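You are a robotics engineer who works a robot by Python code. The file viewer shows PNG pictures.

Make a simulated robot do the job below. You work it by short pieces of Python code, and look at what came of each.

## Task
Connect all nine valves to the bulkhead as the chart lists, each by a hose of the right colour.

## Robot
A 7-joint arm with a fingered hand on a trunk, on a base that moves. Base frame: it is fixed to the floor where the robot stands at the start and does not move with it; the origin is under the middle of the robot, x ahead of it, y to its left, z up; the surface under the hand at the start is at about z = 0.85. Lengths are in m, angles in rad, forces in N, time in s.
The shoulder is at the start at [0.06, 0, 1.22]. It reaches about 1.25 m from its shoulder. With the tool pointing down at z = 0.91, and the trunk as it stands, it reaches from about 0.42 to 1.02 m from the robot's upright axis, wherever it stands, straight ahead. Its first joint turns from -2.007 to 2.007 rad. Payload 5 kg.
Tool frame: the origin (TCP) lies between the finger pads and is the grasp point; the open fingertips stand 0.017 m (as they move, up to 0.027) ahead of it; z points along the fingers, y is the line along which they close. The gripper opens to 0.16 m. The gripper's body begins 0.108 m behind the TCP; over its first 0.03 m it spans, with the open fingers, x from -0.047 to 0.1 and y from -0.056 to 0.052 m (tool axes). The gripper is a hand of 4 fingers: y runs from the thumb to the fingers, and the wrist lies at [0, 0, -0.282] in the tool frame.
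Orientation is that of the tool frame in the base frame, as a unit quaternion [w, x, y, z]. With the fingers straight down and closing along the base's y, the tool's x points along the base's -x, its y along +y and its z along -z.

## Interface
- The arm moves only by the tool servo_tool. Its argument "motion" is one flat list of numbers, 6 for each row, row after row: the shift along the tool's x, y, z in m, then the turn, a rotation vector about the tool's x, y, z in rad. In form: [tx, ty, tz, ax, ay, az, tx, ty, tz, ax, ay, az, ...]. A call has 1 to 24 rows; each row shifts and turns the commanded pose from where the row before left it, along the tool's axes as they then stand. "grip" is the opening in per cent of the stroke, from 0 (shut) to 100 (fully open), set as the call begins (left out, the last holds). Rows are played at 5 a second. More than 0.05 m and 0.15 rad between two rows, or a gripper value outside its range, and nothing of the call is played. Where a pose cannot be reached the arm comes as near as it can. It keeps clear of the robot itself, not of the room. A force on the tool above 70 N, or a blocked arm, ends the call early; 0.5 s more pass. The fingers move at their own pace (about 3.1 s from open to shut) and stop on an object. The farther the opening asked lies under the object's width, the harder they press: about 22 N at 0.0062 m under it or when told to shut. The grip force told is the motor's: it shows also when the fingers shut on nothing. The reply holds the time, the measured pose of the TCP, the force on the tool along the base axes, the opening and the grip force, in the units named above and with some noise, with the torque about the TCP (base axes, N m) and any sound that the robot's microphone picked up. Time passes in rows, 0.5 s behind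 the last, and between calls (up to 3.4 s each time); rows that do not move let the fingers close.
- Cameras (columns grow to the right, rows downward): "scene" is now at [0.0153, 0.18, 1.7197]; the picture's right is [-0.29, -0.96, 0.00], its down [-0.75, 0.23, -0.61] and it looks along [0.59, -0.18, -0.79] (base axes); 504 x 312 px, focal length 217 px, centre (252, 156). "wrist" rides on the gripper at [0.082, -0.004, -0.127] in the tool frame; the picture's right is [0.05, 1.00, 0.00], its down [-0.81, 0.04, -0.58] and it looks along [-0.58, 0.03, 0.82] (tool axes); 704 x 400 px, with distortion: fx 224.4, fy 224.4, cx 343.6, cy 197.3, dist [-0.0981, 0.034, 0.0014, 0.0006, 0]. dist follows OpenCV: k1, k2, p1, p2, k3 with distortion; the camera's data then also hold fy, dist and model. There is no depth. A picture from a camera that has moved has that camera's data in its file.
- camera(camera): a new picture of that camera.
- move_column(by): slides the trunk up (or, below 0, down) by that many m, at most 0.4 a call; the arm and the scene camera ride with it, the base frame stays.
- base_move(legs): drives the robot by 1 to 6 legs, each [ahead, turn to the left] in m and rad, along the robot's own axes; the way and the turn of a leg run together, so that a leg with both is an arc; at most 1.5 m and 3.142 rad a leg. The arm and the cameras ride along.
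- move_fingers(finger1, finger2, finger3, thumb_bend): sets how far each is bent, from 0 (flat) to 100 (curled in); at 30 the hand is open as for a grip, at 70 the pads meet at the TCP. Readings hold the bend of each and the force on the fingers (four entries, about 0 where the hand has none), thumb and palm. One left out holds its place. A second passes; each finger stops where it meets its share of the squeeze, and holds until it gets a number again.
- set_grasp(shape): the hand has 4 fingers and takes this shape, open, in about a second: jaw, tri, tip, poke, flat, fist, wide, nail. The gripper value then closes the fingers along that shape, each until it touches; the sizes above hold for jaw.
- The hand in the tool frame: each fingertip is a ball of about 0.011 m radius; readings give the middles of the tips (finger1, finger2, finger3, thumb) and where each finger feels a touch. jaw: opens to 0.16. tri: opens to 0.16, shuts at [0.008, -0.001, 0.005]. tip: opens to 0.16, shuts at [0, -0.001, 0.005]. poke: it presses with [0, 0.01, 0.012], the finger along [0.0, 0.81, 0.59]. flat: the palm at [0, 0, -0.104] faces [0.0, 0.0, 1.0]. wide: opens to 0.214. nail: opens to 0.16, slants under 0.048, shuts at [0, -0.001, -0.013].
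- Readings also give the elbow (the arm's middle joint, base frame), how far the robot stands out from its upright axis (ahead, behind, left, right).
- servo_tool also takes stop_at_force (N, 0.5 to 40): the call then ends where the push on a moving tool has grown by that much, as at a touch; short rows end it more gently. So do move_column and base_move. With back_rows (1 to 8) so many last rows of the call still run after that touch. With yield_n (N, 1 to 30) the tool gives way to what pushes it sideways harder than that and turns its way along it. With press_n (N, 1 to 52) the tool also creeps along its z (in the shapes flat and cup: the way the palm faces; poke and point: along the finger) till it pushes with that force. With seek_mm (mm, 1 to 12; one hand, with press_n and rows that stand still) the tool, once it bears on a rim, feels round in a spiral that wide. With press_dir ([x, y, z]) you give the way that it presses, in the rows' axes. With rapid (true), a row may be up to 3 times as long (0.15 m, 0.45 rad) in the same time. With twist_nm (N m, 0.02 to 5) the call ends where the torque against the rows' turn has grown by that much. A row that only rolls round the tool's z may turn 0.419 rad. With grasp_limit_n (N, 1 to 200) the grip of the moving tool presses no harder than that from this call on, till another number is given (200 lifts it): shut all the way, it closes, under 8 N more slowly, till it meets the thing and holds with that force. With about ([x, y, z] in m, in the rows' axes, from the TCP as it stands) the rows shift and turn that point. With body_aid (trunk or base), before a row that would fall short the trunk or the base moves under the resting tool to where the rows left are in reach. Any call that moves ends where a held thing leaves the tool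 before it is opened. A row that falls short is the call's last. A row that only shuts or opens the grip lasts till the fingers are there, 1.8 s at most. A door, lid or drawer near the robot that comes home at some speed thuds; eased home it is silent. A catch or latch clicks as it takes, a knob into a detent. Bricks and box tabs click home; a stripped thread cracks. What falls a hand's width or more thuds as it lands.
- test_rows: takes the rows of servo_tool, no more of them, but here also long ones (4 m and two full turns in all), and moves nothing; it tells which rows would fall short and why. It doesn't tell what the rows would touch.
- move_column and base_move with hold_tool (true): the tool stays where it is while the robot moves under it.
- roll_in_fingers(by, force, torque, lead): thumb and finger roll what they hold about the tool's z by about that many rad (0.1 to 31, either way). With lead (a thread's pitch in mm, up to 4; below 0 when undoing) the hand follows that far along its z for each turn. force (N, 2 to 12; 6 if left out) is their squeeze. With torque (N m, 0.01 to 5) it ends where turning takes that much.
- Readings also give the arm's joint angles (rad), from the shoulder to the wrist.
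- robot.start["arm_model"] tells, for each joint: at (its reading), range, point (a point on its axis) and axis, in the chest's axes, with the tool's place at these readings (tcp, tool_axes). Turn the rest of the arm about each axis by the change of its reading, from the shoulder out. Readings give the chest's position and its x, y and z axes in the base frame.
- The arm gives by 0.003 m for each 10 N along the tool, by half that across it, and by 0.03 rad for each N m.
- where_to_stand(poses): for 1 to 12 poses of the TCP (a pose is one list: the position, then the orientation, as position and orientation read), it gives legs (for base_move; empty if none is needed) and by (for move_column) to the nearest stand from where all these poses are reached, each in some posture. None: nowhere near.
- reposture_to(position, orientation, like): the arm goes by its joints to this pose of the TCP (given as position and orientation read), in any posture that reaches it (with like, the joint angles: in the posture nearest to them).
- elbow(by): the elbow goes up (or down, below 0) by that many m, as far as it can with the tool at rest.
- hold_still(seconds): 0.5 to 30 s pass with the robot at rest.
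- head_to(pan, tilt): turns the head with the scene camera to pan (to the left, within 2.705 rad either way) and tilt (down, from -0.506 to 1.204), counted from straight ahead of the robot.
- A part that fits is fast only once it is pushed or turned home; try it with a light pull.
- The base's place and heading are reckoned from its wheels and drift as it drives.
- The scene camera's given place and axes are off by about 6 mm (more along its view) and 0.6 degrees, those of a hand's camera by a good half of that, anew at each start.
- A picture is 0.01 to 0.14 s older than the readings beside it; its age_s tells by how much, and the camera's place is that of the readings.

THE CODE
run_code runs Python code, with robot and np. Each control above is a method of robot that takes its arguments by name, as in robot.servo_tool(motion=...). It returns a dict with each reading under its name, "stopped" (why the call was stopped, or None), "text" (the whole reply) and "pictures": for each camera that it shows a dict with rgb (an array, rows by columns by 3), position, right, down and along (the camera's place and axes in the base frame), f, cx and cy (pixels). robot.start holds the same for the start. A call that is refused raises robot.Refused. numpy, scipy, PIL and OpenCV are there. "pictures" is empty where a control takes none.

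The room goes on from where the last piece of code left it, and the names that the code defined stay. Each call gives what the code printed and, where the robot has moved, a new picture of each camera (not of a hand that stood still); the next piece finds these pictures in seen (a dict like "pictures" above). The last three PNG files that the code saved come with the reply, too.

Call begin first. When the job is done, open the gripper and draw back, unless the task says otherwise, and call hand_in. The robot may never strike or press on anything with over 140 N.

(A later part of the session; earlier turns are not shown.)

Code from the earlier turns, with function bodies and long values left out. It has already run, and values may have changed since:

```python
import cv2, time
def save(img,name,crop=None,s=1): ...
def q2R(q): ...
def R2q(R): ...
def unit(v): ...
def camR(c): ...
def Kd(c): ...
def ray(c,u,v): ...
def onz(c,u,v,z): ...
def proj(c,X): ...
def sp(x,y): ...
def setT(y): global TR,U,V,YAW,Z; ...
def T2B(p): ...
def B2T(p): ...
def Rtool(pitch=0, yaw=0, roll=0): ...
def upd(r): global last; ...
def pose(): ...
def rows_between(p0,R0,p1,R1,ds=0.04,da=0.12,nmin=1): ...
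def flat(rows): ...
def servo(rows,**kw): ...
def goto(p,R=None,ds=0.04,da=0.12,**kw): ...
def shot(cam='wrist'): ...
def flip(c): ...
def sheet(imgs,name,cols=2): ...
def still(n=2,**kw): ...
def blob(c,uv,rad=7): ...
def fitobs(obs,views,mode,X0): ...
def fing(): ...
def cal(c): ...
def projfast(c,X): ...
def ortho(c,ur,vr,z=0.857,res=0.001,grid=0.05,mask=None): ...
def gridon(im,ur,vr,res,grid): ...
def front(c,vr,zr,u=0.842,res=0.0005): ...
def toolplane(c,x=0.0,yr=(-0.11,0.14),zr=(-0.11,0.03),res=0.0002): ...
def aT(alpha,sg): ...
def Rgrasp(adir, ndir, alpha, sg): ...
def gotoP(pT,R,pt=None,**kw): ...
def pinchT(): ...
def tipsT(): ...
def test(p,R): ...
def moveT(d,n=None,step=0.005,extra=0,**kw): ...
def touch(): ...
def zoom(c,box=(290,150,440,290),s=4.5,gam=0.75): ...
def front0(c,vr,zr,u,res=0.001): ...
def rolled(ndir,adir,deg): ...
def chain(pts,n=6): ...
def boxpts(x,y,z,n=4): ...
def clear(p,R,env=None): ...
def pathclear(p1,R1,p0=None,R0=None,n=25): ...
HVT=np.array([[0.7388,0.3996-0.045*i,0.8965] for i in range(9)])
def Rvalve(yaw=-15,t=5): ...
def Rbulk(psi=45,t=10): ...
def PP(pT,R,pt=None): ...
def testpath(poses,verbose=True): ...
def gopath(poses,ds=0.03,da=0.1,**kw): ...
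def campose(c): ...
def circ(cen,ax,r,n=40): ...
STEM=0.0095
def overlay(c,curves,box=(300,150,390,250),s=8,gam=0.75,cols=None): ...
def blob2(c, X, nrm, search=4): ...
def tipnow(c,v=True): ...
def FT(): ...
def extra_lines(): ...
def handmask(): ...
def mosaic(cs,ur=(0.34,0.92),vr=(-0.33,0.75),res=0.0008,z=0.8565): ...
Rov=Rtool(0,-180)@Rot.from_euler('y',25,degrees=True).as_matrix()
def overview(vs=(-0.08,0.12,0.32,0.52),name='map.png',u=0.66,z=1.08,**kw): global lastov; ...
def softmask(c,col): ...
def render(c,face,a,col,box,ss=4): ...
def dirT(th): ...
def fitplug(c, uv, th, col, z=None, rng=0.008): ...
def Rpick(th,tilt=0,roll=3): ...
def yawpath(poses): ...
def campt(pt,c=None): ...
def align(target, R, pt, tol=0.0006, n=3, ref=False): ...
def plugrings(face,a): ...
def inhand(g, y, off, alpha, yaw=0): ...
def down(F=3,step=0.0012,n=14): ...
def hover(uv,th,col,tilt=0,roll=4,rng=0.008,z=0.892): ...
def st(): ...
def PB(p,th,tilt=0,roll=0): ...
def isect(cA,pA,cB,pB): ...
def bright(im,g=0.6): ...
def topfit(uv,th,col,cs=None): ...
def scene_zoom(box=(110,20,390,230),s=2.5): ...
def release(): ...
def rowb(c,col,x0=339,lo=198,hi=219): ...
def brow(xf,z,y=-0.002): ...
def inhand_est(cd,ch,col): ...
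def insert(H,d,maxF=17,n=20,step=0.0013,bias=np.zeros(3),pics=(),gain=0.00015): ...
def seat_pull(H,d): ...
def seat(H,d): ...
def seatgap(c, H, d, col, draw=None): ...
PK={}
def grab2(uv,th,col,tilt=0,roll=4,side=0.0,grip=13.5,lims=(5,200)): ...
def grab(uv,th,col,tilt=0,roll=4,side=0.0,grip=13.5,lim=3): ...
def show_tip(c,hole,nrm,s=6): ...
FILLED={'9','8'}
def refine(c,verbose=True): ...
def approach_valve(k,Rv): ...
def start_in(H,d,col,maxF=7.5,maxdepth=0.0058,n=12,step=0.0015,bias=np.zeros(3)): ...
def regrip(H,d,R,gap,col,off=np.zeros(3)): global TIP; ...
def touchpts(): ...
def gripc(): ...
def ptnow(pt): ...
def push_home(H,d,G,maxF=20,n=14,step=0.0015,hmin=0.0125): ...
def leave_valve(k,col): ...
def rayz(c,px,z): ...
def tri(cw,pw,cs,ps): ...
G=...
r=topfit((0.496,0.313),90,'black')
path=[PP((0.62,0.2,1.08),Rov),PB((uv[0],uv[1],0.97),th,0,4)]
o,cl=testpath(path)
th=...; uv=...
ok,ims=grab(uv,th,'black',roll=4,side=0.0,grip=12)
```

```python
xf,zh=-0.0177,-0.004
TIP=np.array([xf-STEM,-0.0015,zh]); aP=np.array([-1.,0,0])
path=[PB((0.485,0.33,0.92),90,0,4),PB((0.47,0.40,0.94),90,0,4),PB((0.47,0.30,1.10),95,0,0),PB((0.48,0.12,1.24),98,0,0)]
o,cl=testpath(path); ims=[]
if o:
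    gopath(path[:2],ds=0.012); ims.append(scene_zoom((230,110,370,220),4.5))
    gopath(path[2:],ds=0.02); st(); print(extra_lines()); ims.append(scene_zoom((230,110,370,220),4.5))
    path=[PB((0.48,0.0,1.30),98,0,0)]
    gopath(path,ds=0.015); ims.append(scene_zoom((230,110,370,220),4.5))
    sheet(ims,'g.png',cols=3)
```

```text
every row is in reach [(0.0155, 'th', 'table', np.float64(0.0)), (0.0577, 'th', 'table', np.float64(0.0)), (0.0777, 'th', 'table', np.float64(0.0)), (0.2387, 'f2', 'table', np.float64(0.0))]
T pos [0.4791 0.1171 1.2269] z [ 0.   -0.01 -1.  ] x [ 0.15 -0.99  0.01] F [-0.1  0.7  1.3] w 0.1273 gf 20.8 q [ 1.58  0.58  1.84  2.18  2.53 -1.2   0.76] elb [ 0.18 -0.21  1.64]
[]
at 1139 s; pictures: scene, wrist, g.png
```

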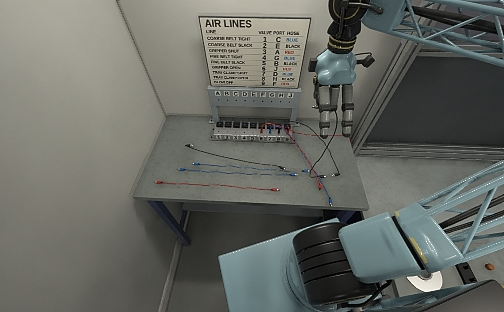

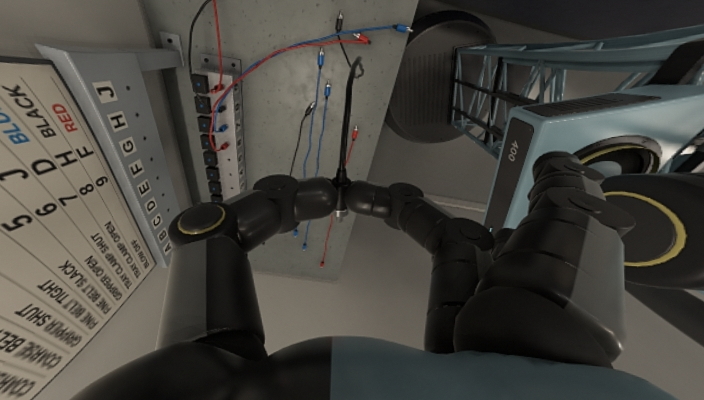

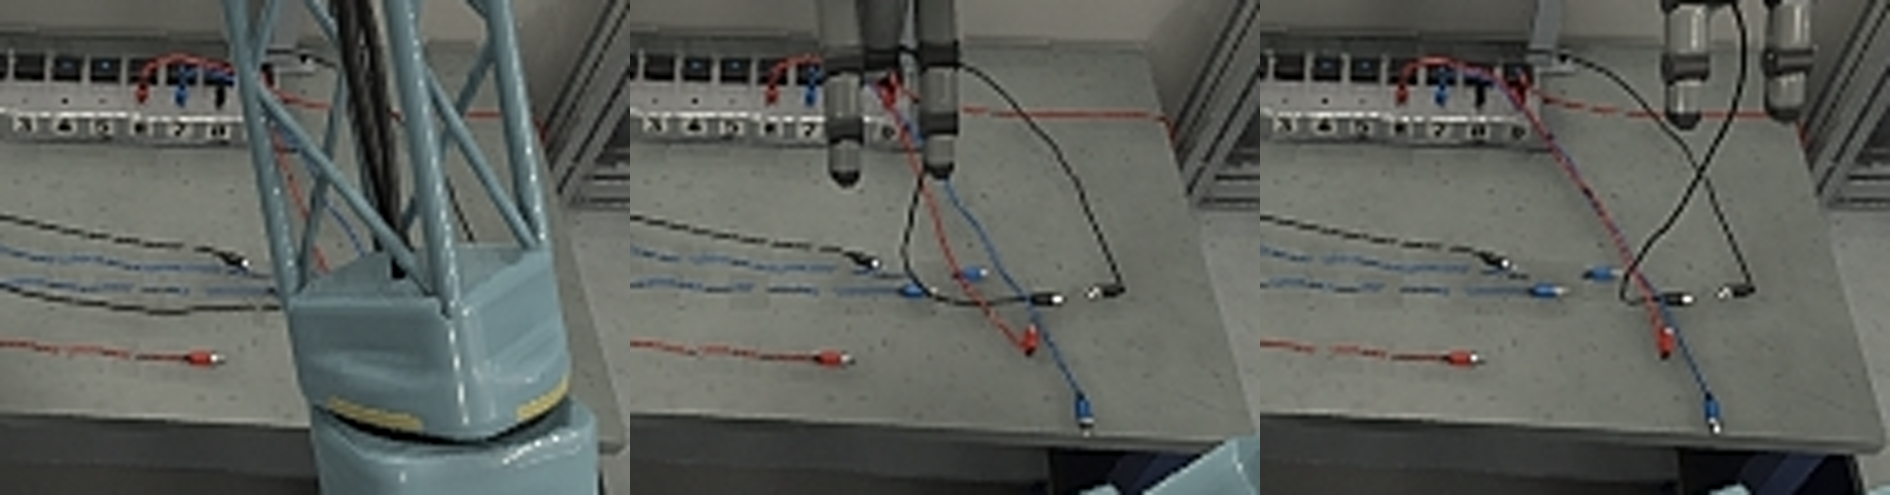

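```python
path=[PB((0.485,-0.02,1.35),98,0,0),PB((0.485,-0.025,1.42),98,0,0)]
o,cl=testpath(path); ims=[]
if o:
    gopath(path[:1],ds=0.006); ims.append(scene_zoom((230,110,370,220),4.5)); print(FT())
    gopath(path[1:],ds=0.005); st(); print(extra_lines()); upd(robot.hold_still(seconds=3)); ims.append(scene_zoom((230,110,370,220),4.5))
    c=shot(); ims.append(overlay(c,[],(240,0,440,160),3))
    sheet(ims,'g.png',cols=3)
```

```text
every row is in reach [(0.2963, 'th', 'chart', np.float64(1.0)), (0.2963, 'th', 'chart', np.float64(0.0))]
[ 0.2  0.2 -0.3]
T pos [ 0.4817 -0.0273  1.4084] z [ 0.  0. -1.] x [ 0.14 -0.99  0.  ] F [-0.4 -0.8  0.3] w 0.1273 gf 21.1 q [ 1.74  0.86  2.16  1.88  2.44 -1.78  0.68] elb [ 0.16 -0.33  1.57]
[]
at 1150 s; pictures: scene, wrist, g.png
```

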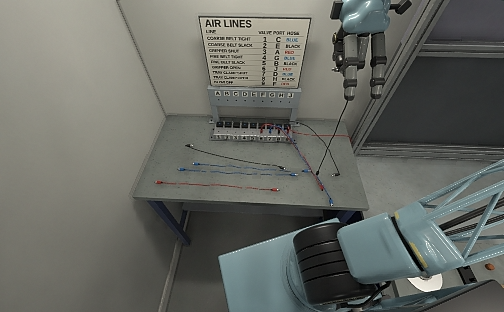

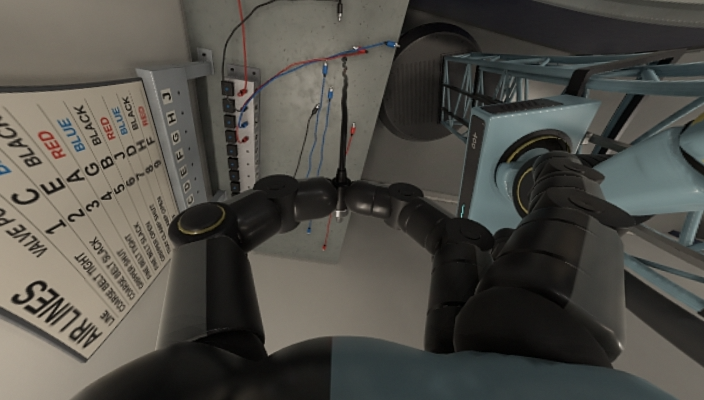

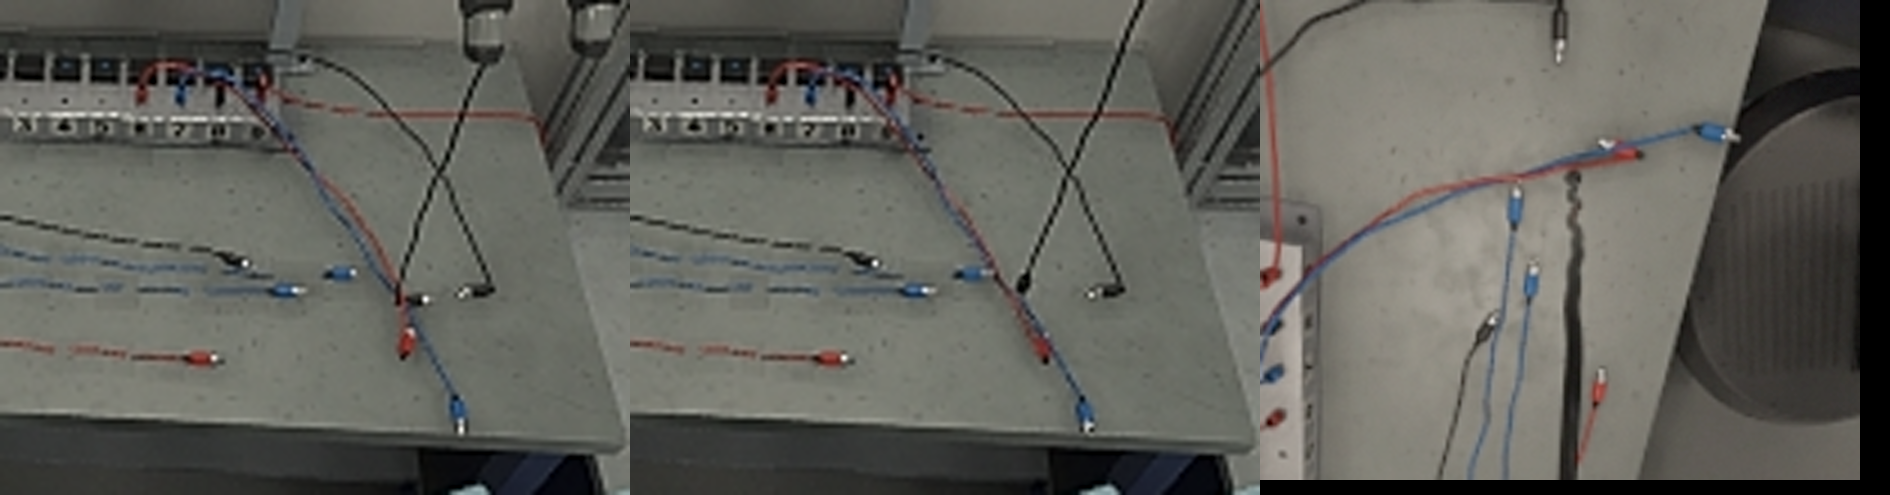

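```python
def lay(tail,k,ims,th=98,zt=1.375):
    H=HVT[k-1]; d=unit(np.array([H[0]-tail[0],H[1]-tail[1]]))
    off=-0.057*B2T(Rpick(th,0,0)[:,0])[:2]; P=np.array(tail)+off
    path=[PB((*P,1.405),th,0,0)]
    if not testpath(path)[0]: return False
    gopath(path,ds=0.008); upd(robot.hold_still(seconds=4))
    path=[PB((*P,zt+0.004),th,0,0),PB((*(P+d*0.05),zt-0.006),th,0,0),PB((*(P+d*0.11),zt-0.035),th,0,0),PB((*(P+d*0.16),zt-0.09),th+2,5,0)]
    if not testpath(path)[0]: return False
    gopath(path[:1],ds=0.005); gopath(path[1:],ds=0.01)
    ims.append(scene_zoom((230,110,370,220),4.5)); ims.append(overlay(shot(),[],(240,0,440,160),3))
    return True
ims=[]; k=5
print(lay((0.40,-0.075),5,ims)); st()
sheet(ims,'g.png',cols=3)
```

```text
every row is in reach [(0.2984, 'th', 'chart', np.float64(0.0))]
every row is in reach [(0.389, 'th', 'chart', np.float64(0.96)), (0.3508, 'th', 'chart', np.float64(1.0)), (0.3055, 'th', 'chart', np.float64(1.0)), (0.2675, 'th', 'chart', np.float64(1.0))]
True
T pos [0.5104 0.0862 1.2717] z [-0.02  0.08 -1.  ] x [ 0.18 -0.98 -0.08] F [-0.5 -0.5  0.1] w 0.1271 gf 22.0 q [ 1.5   0.94  1.96  2.06  2.35 -1.5   0.86] elb [ 0.26 -0.32  1.53]
at 1166 s; pictures: scene, wrist, g.png
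```

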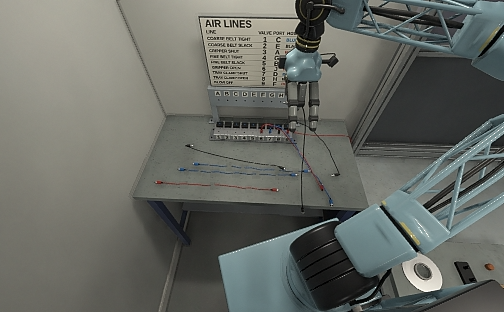

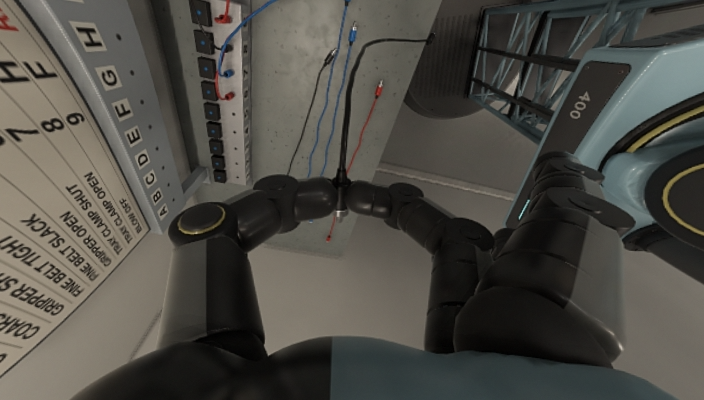

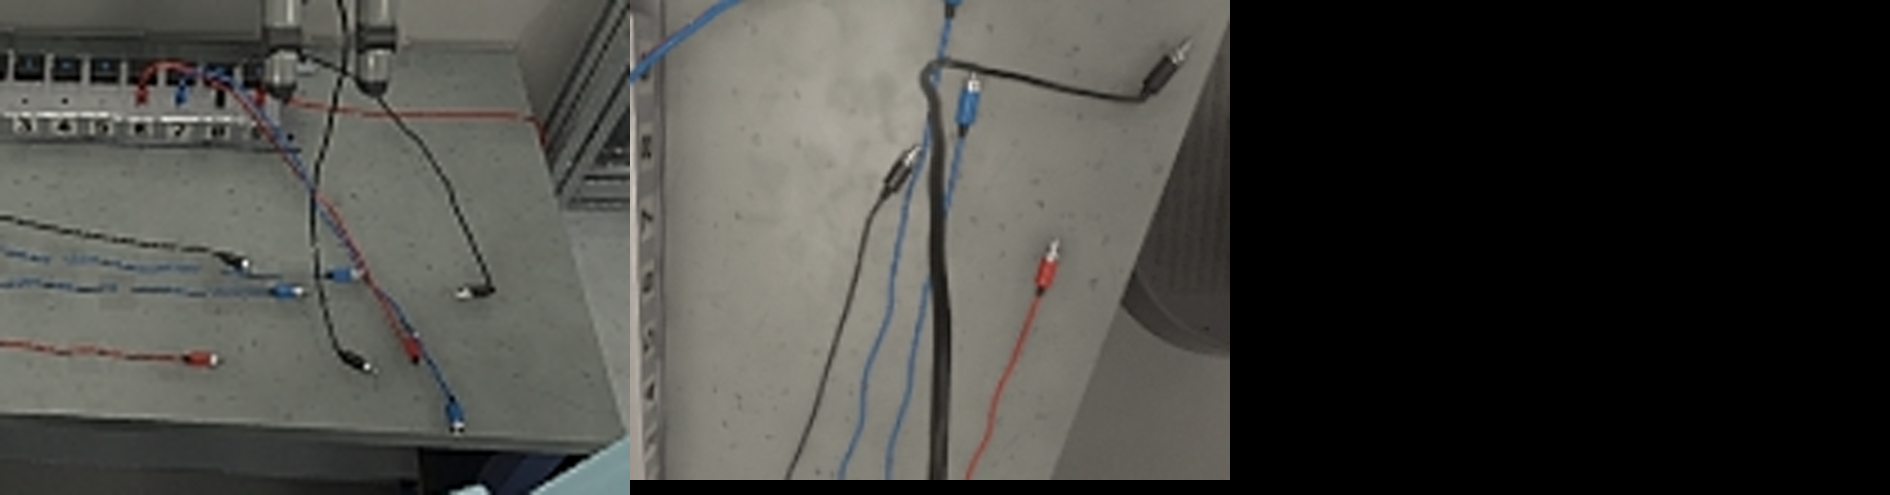

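```python
H=HVT[k-1]; Rv=Rvalve(-19,4)
path=[PB((0.59,0.17,1.19),108,20,0),PB((0.65,0.24,1.10),115,40,0),PP((0.70,H[1]+0.06,1.01),Rv)]
o,cl=testpath(path+[PP(H+[0,0,0.009],Rv,TIP)])
if o and cl[0]>0.01:
    gopath(path,ds=0.015,da=0.08); st(); print(extra_lines())
    c=shot(); print('rowb',rowb(c,'black'))
    sheet([scene_zoom((200,100,370,230),4)],'g.png',cols=1)
```

```text
every row is in reach [(0.1835, 'wrist', 'chart', np.float64(1.0)), (0.0787, 'wrist', 'chart', np.float64(1.0)), (0.0787, 'wrist', 'chart', np.float64(0.0)), (0.0217, 'f3', 'manif', np.float64(1.0))]
T pos [0.7034 0.2767 1.0107] z [ 0.94 -0.33 -0.06] x [ 0.06 -0.02  1.  ] F [-0.5  0.  -0.1] w 0.1271 gf 21.1 q [ 0.07  1.03  0.52  2.11  0.85 -1.81  1.25] elb [0.48 0.17 1.44]
[]
rowb 209.91959468197354
at 1182 s; pictures: scene, wrist, g.png
```

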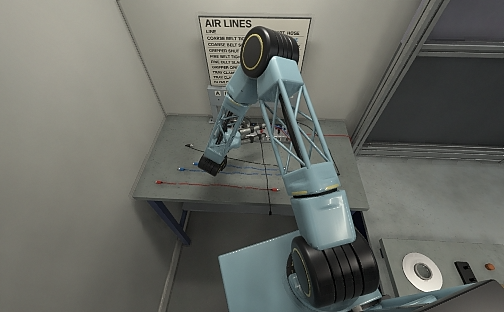

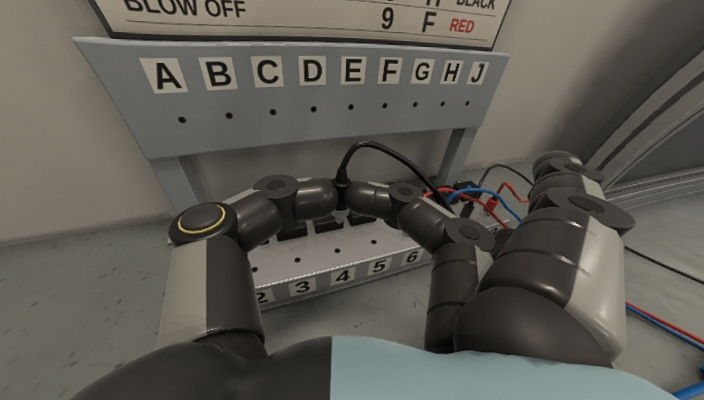

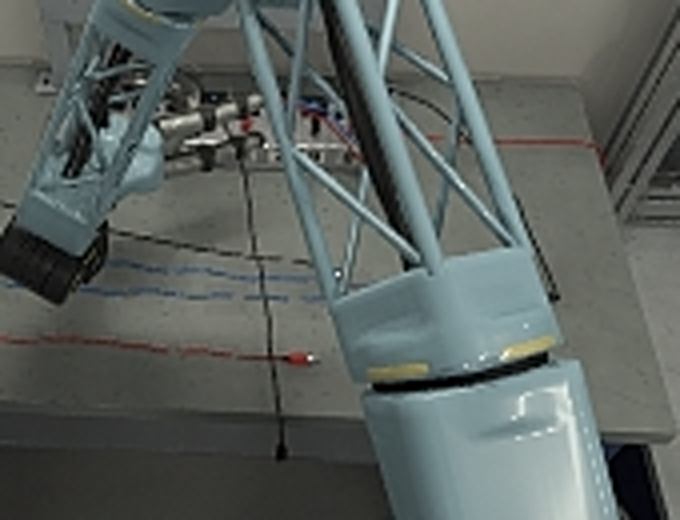

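```python
path=[PB((0.63,0.24,1.12),115,40,0),PB((0.54,0.21,1.24),108,15,0),PB((0.46,0.19,1.34),98,0,0),PB((0.44,0.17,1.43),98,0,0)]
o,cl=testpath(path); ims=[]
if o:
    gopath(path[:2],ds=0.02,da=0.08); print(FT())
    gopath(path[2:],ds=0.008,da=0.08); print(FT(),extra_lines()); st()
    upd(robot.hold_still(seconds=2))
    ims.append(scene_zoom((200,100,370,230),4)); c=shot(); print(rowb(c,'black')); ims.append(overlay(c,[],(240,0,440,160),3))
    sheet(ims,'g.png',cols=2)
```

```text
every row is in reach [(0.0987, 'wrist', 'chart', np.float64(1.0)), (0.0987, 'wrist', 'chart', np.float64(0.0)), (0.2398, 'th', 'chart', np.float64(0.0)), (0.3206, 'th', 'chart', np.float64(0.0))]
[ 0.3  0.7 -0.8]
[ 0.2 -0.2 -0.3] []
T pos [0.4375 0.1727 1.417 ] z [-0. -0. -1.] x [ 0.13 -0.99  0.  ] F [ 0.2 -0.2 -0.3] w 0.1271 gf 21.8 q [ 1.57  0.6   2.16  1.9   2.66 -1.6   0.89] elb [ 0.18 -0.21  1.65]
209.94279729520395
at 1202 s; pictures: scene, wrist, g.png
```

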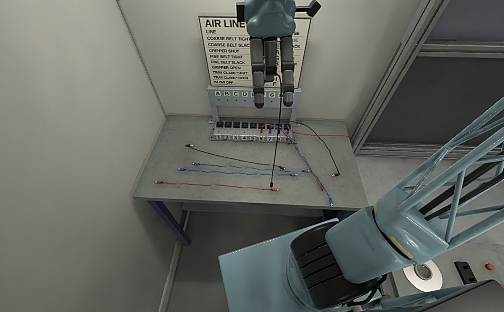

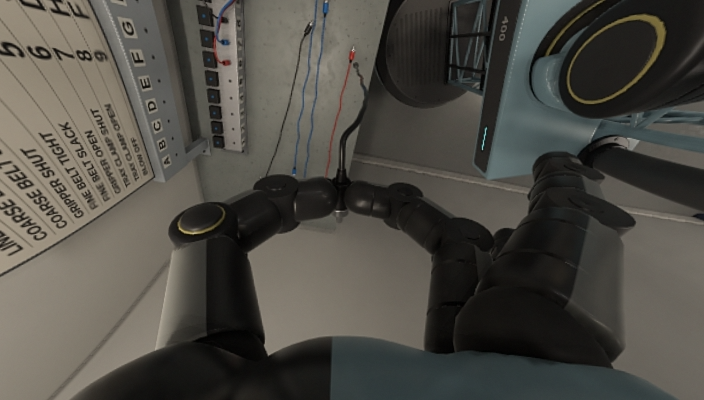

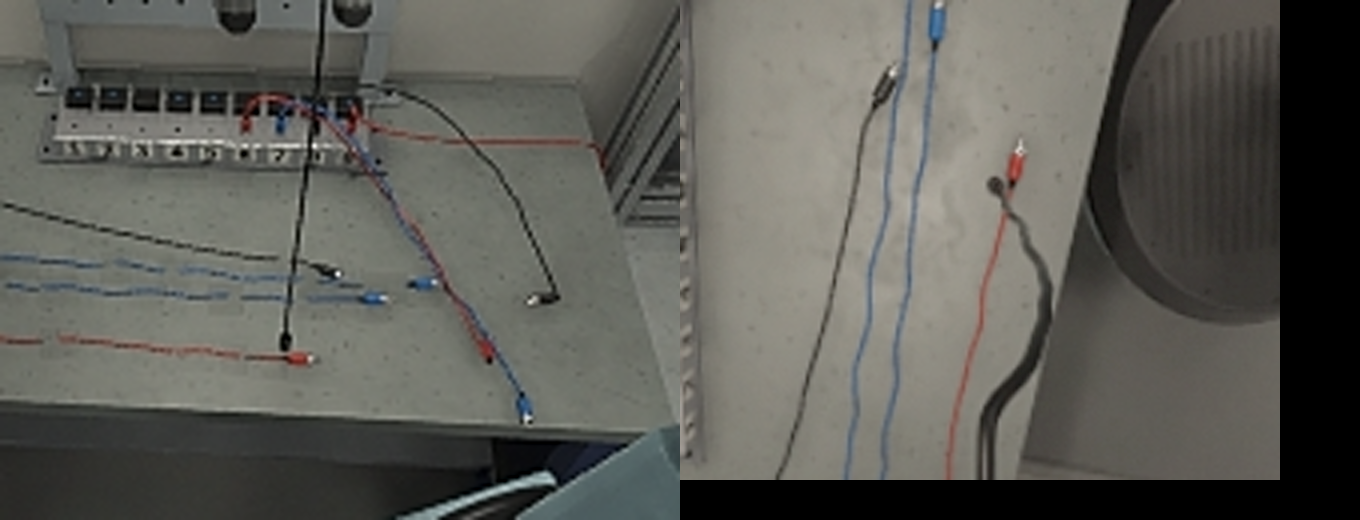

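```python
ims=[]
path=[PB((0.48,-0.05,1.42),75,0,0)]
if testpath(path)[0]:
    gopath(path,ds=0.015,da=0.06)
    print(lay((0.47,-0.175),5,ims,th=72)); st()
    upd(robot.hold_still(seconds=1)); ims.append(scene_zoom((230,110,370,220),4.5))
sheet(ims,'g.png',cols=3)
```

```text
every row is in reach [(0.3102, 'th', 'chart', np.float64(0.88))]
every row is in reach [(0.2711, 'th', 'fence', np.float64(1.0))]
every row is in reach [(0.2711, 'th', 'fence', np.float64(0.96)), (0.2711, 'th', 'fence', np.float64(0.0)), (0.2406, 'th', 'chart', np.float64(1.0)), (0.2067, 'th', 'chart', np.float64(1.0))]
True
T pos [0.575  0.0101 1.2728] z [ 0.02  0.08 -1.  ] x [-0.28 -0.96 -0.08] F [ 0.1 -0.1  0. ] w 0.1271 gf 21.6 q [ 1.56  0.93  1.86  1.95  2.3  -1.48  1.12] elb [ 0.23 -0.33  1.53]
at 1221 s; pictures: scene, wrist, g.png
```

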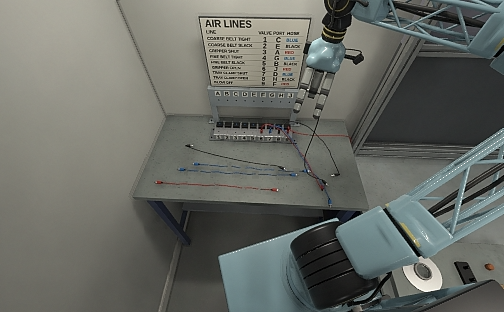

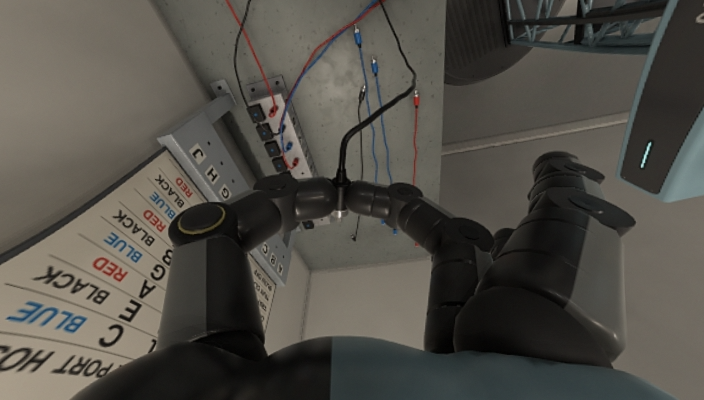

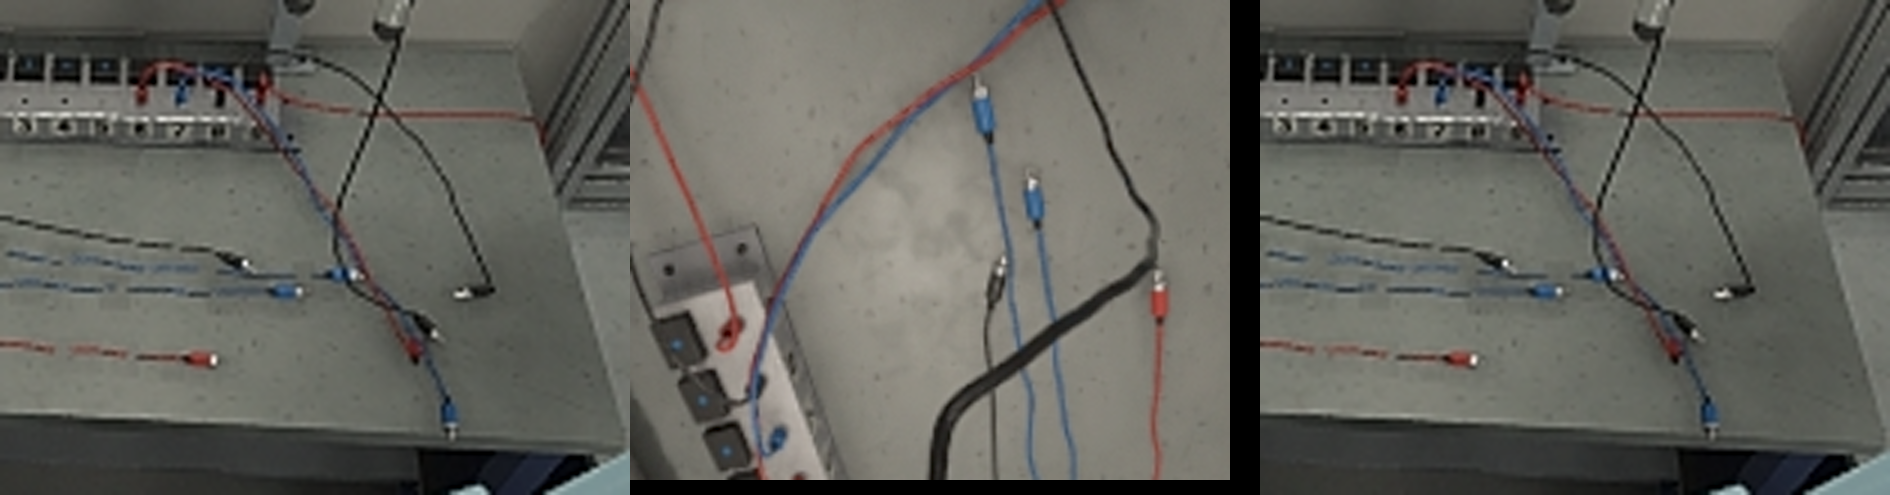

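```python
path=[PB((0.62,0.06,1.17),85,20,0),PB((0.65,0.15,1.07),110,42,0),PP((0.70,H[1]+0.02,1.0),Rv)]
o,cl=testpath(path)
if o and cl[0]>0.01:
    gopath(path,ds=0.015,da=0.07); st(); print(extra_lines())
    ims=[scene_zoom((200,100,350,230),4)]
    c=shot(); print('rowb',rowb(c,'black'))
    c=approach_valve(k,Rv)
    if c is not None: sheet(show_tip(c,H,Z)+ims,'g.png',cols=3)
```

```text
every row is in reach [(0.1615, 'th', 'chart', np.float64(1.0)), (0.0932, 'wrist', 'chart', np.float64(1.0)), (0.0921, 'th', 'manif', np.float64(1.0))]
T pos [0.7012 0.2356 0.9981] z [ 0.95 -0.32 -0.07] x [ 0.07 -0.02  1.  ] F [ 0.9  0.2 -0.1] w 0.1271 gf 21.8 q [ 0.22  1.09  0.6   2.17  0.72 -1.89  1.21] elb [0.51 0.11 1.42]
[]
rowb 209.9090725875412
every row is in reach [(0.0504, 'f3', 'manif', np.float64(1.0)), (0.0232, 'f3', 'manif', np.float64(1.0)), (0.0217, 'f3', 'manif', np.float64(1.0))]
[ 0.2  0.2 -0.6] []
[-0.0003  0.0004 -0.0001] [-1.   1.1  0. ]
refine 2DEFGHJ res 0.11 d [-0.0016 -0.0004 -0.0001] [ 0.001   0.0023 -0.0001]
[ 0.0003 -0.0004  0.0041]
at 1239 s; pictures: scene, wrist, g.png
```

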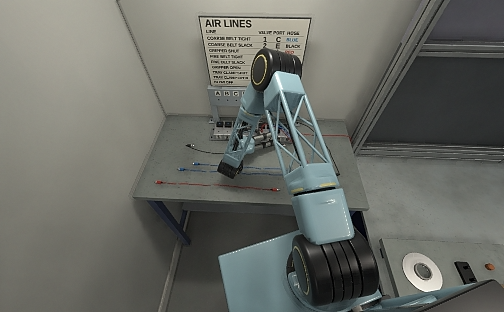

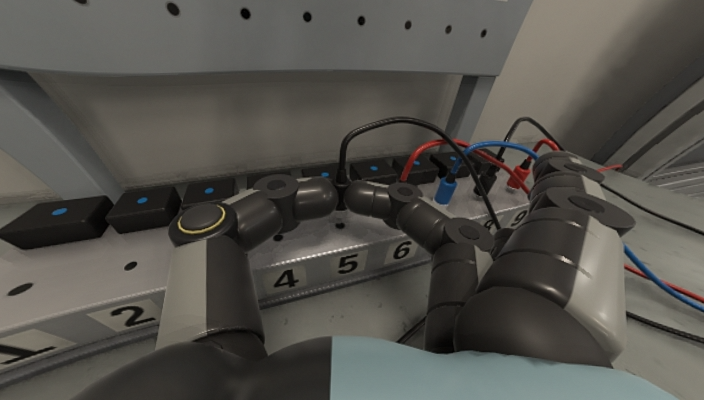

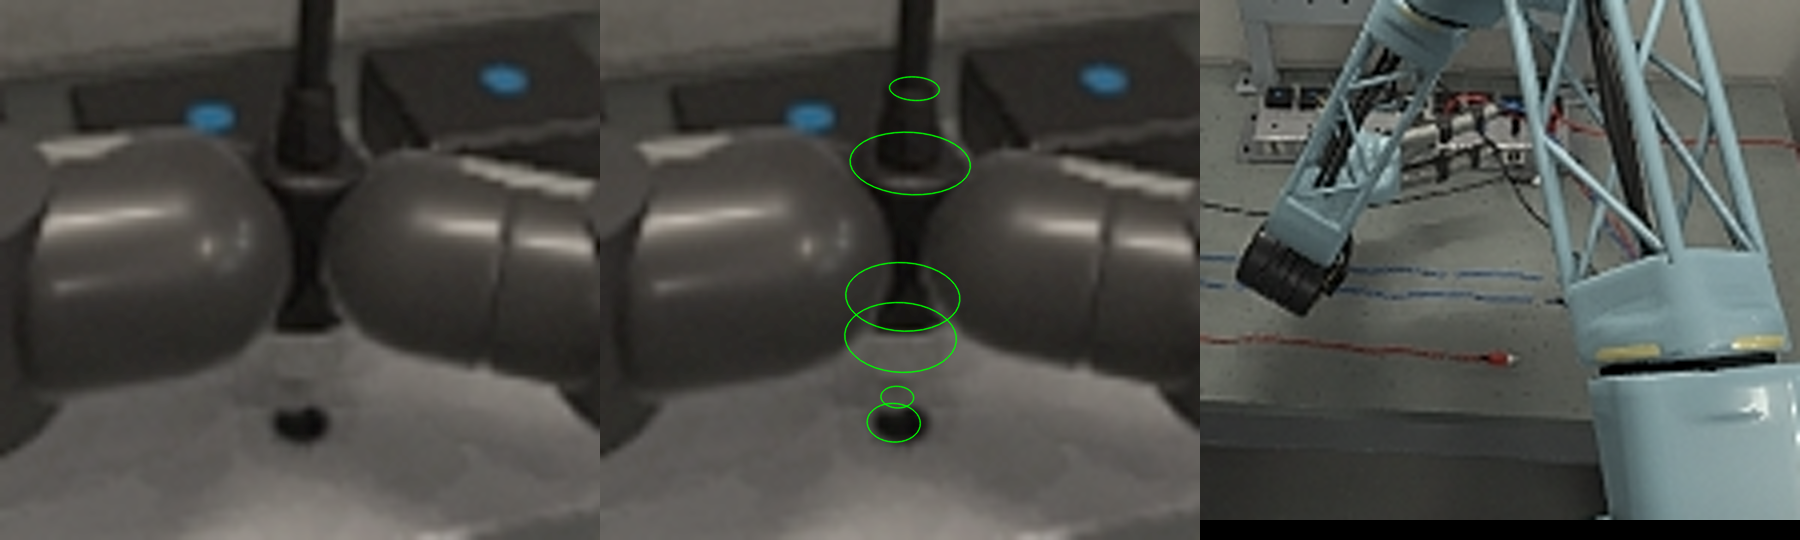

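```python
def stage12(H,d,col,R2):
    global G
    c,depth,slip=start_in(H,d,col)
    ims=[overlay(c,[],(290,145,390,245),4)]
    if depth<0.0032: print('not deep enough'); return False,ims
    still(6,grip=14); print('open',FT(),extra_lines()); c=shot(); g=seatgap(c,H,d,col); print('gap',g)
    ims+=[overlay(c,[],(290,145,390,245),4)]
    if not 0.002<g<0.0085: return False,ims
    ims+=[cv2.resize(i,None,fx=0.8,fy=0.8) for i in regrip(H,d,R2,g-(0.0005 if col=='black' else 0.001),col)]
    G=gripc(); print('G',G,'over axis',((ptnow(G)-H)*1000).round(1))
    return True,ims
ok,ims=stage12(H,(0,0,-1),'black',Rvalve(-22,6))
sheet(ims,'g.png',cols=4)
```

```text
0 [ 0.4 -0.2  2.5] [-0.   0.5 -0.5] -0.0 []
1 [0.5 0.  0.2] [ 0.6  0.1 -0. ] -0.0 []
2 [ 0.7 -0.9 -0.6] [-0.  -2.5  1.6] -0.0 []
3 [ 0.6 -0.9 -2.3] [ 1.6 -1.1  2.9] -0.0 []
4 [ 0.9 -0.7 -3.1] [ 0.1 -3.   5.6] -0.1 []
5 [ 0.9 -1.1 -4.2] [-0.3 -1.7  7. ] -0.1 []
6 [ 0.9 -1.  -4.8] [-0.7 -1.6  9.1] -0.0 []
open [-0.5 -0.3  1.6] []
gap 0.006995370029386806
at [0.0006 0.0017 0.0016] [-0.  -0.4 -0.5] []
[0.1, 17.9, 0.0, 0.0, 17.7, 0.1] [-0.7 -0.2  1. ]
    touch: [-, [-0.0003, 0.0025, -0.0094], -, [0.0004, -0.0095, -0.0116]]
TIP [-0.0268 -0.0031 -0.0094]
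G [ 0.0001 -0.0035 -0.0105] over axis [ 1.7 -0.3 23.8]
at 1253 s; pictures: scene, wrist, g.png
```

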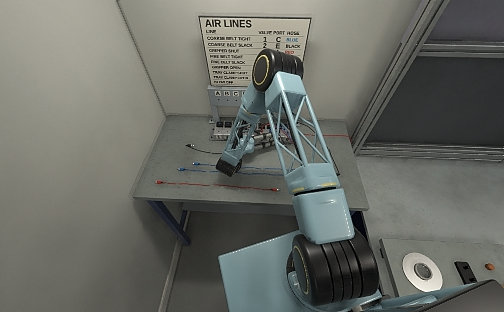

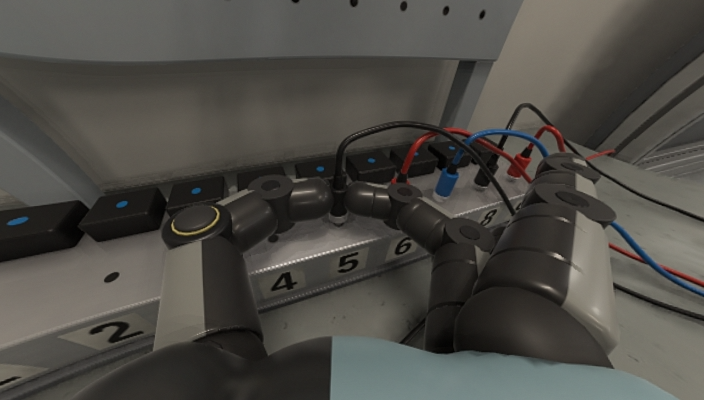

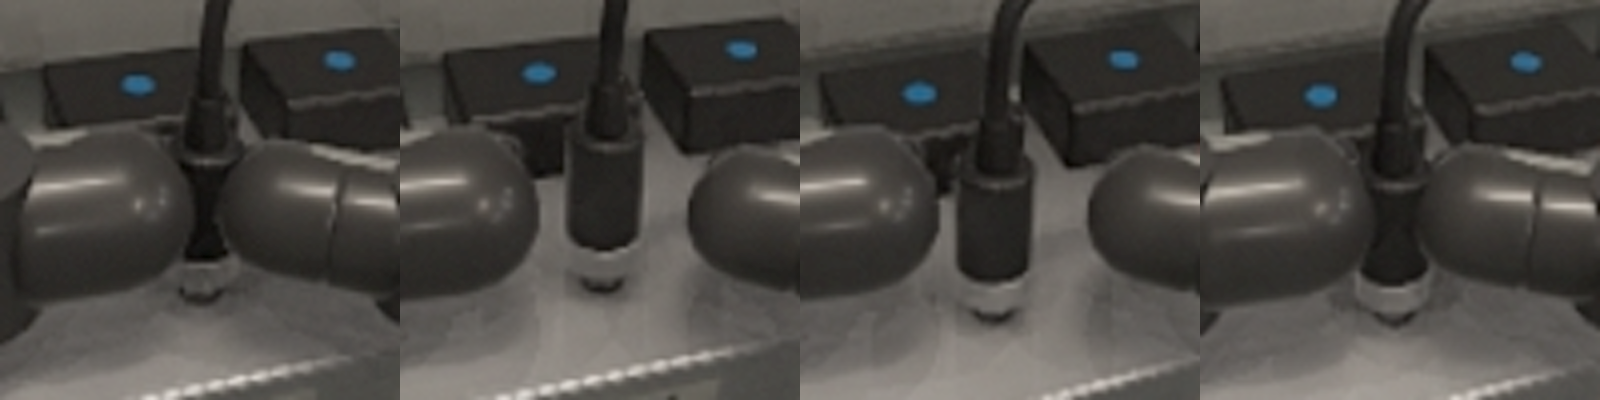

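```python
def center(H,d,G,tol=0.0009,n=3):
    d=np.array(d,float)
    for i in range(n):
        t=ptnow(G)-H; e=-(t-d*(t@d))
        if np.linalg.norm(e)<tol: break
        moveT(e*0.8+d*0.0004,n=1,extra=2); print('center',(t*1000).round(1),FT())
def finish(k,col):
    H=HVT[k-1]; center(H,(0,0,-1),G)
    sn=push_home(H,(0,0,-1),G); print(sn)
    ims=[overlay(shot(),[],(290,135,390,235),5)]
    if sn:
        ims+=leave_valve(k,col)[:2]; FILLED.add(str(k))
    return sn,ims
sn,ims=finish(5,'black')
sheet(ims,'g.png',cols=3)
if sn:
    moveT((-0.04,0.02,0.10),step=0.025)
    o,cl=testpath([PP((0.66,0.42,1.08),Rov)])
    if o: overview(vs=(0.42,0.17,-0.08))
```

```text
center [ 1.7 -0.3 23.8] [ 0.2 -0.2  0.7]
0 [-0.1  0.  23.2] [0.4 0.6 6. ] [0.0, 16.8, 0.1, 17.8, 0.1] []
1 [ 0.   0.2 22.7] [-0.4 -0.1  8.8] [0.0, 17.1, 0.0, 17.6, 0.1] []
2 [-0.1  0.1 22.1] [ 0.5  0.1 11.4] [0.1, 17.5, 0.0, 17.6, 0.0] []
3 [ 0.  -0.2 20. ] [-0.5  0.2 10.4] [0.1, 16.2, 0.0, 17.6, 0.0] []
4 [-0.6 -0.1 18.2] [-0.2  0.4  8.9] [0.0, 16.2, 0.0, 16.9, 0.0] ['heard: snap']
5 [-0.5 -0.1 17.5] [-1.   1.1  9.4] [0.1, 17.1, 0.0, 17.3, 0.0] []
6 [-0.3  0.9 15.7] [-3.1  0.7 11. ] [0.0, 18.6, 0.1, 17.1, 0.1] []
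7 [-1.3  0.4 15.3] [-3.8  1.4 13.7] [0.0, 19.3, 0.0, 18.6, 0.0] []
True
open [-1.4  0.5  3.2] []
gap 0.000808947709417058 [-0.6  0.4  0.6] []
[-0.5 -0.7  0.2] []
every row is in reach [(0.1377, 'th', 'manif', np.float64(0.0))]
at 1275 s; pictures: scene, wrist, g.png, map.png
```

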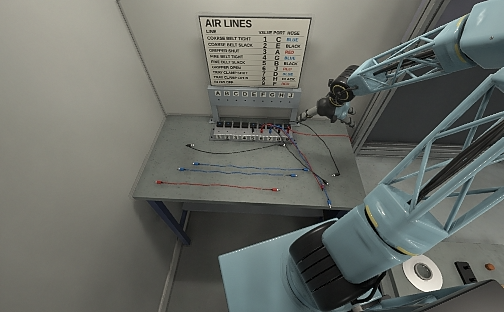

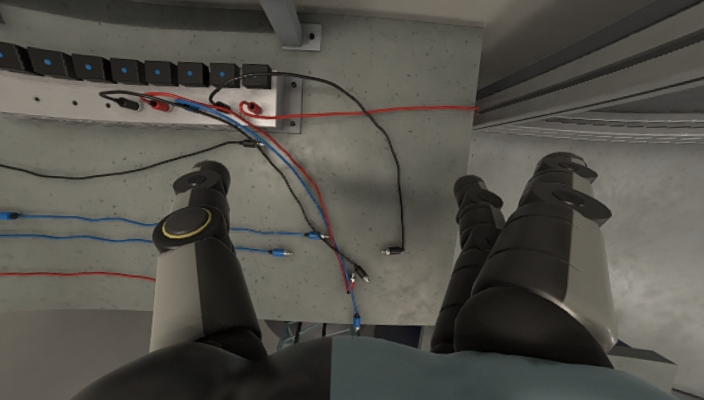

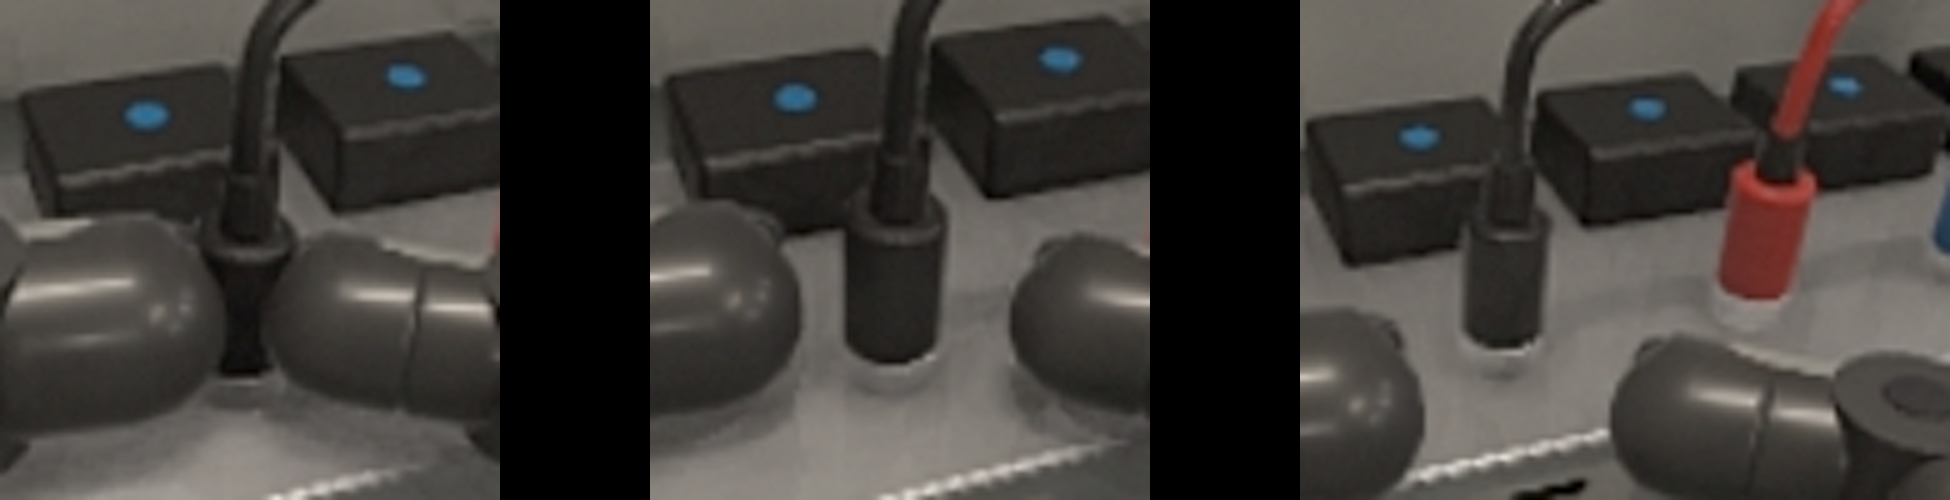

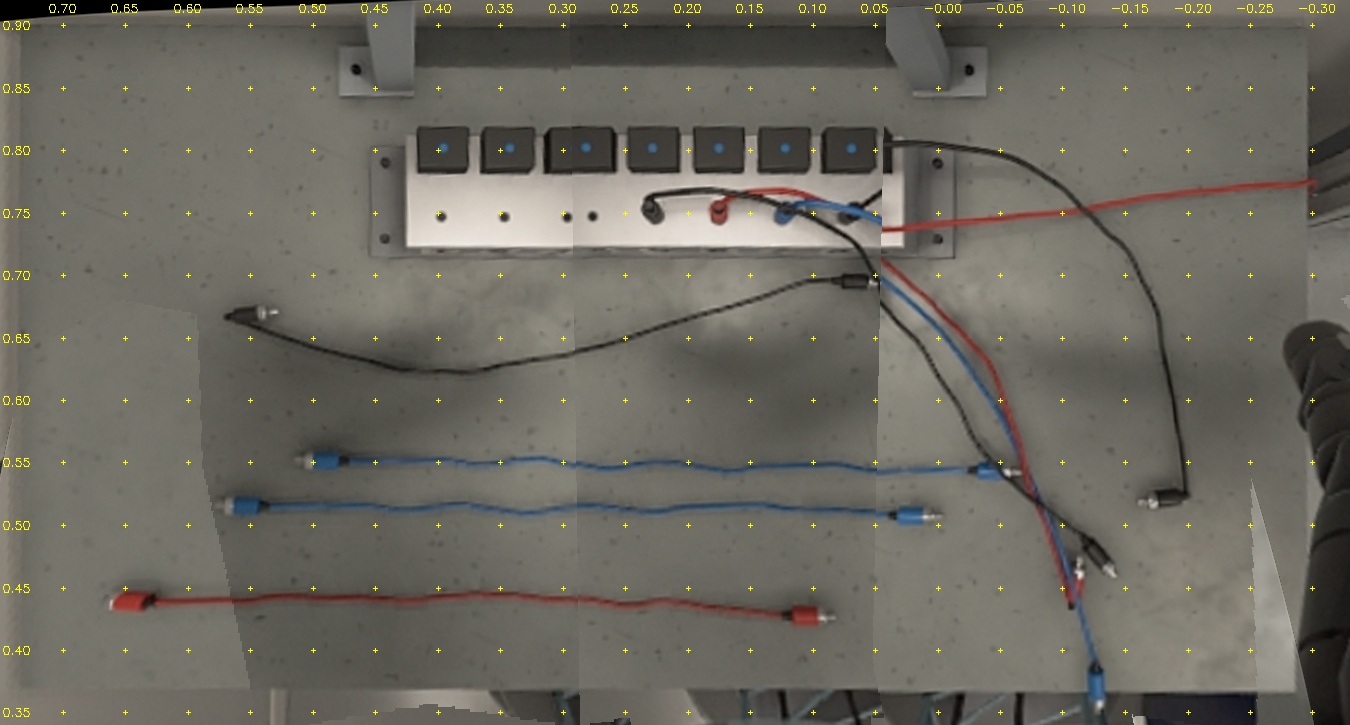

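```python
r=topfit((0.552,0.49),90,'blue'); uv,th=r[0],r[1]
path=[PP((0.62,0.25,1.08),Rov),PB((uv[0],uv[1],0.97),th,0,4)]
o,cl=testpath(path)
if o:
    gopath(path,ds=0.04,da=0.12,grip=15)
    uv,th,q,ims0=hover(uv,th,'blue',0,4)
    st()
    if q>0.85:
        ok,ims=grab(uv,th,'blue',roll=4,side=0.0,grip=12.5)
        print(ok); sheet(ims,'g.png',cols=4)
        if ok: xf,zh=inhand_est(PK['down'],PK['held'],'blue')
    else: sheet(ims0,'g.png')
```

```text
topfit [0.5515 0.4861] 89.8 0.87
every row is in reach [(0.146, 'f1', 'fence', np.float64(0.0)), (0.1077, 'th', 'table', np.float64(1.0))]
gopath err [ 0.0026 -0.0022  0.004 ] 0.011007742448038179
fit [0.5527 0.485 ] 88.9 0.93
T pos [0.547  0.4872 0.877 ] z [-0.07  0.   -1.  ] x [ 0. -1. -0.] F [ 0.7 -0.6  0.9] w 0.0244 gf 0.0 q [ 0.12  1.    0.72  1.72  2.34 -0.8   1.33] elb [0.48 0.15 1.47]
down [0.5524 0.4842 0.8614] [ 0.4 -0.3  2.5] 214.4
shut [0.1, 2.3, 0.0, 0.0, 3.6, 0.1] [ 0.2 -0.3  2.7] 214.2
    touch: [-, [0.0005, 0.0056, -0.0086], -, [0.0005, -0.0118, -0.0062]]
held [0.0, 19.3, 0.0, 0.0, 19.4, 0.0] 211.1
    touch: [-, [-0.0009, 0.0038, -0.002], -, [-0.0002, -0.0073, -0.0043]]
True
rows 214.2 211.1 z0 -0.0074 face x -0.0189 z held -0.004
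at 1301 s; pictures: scene, wrist, g.png
```

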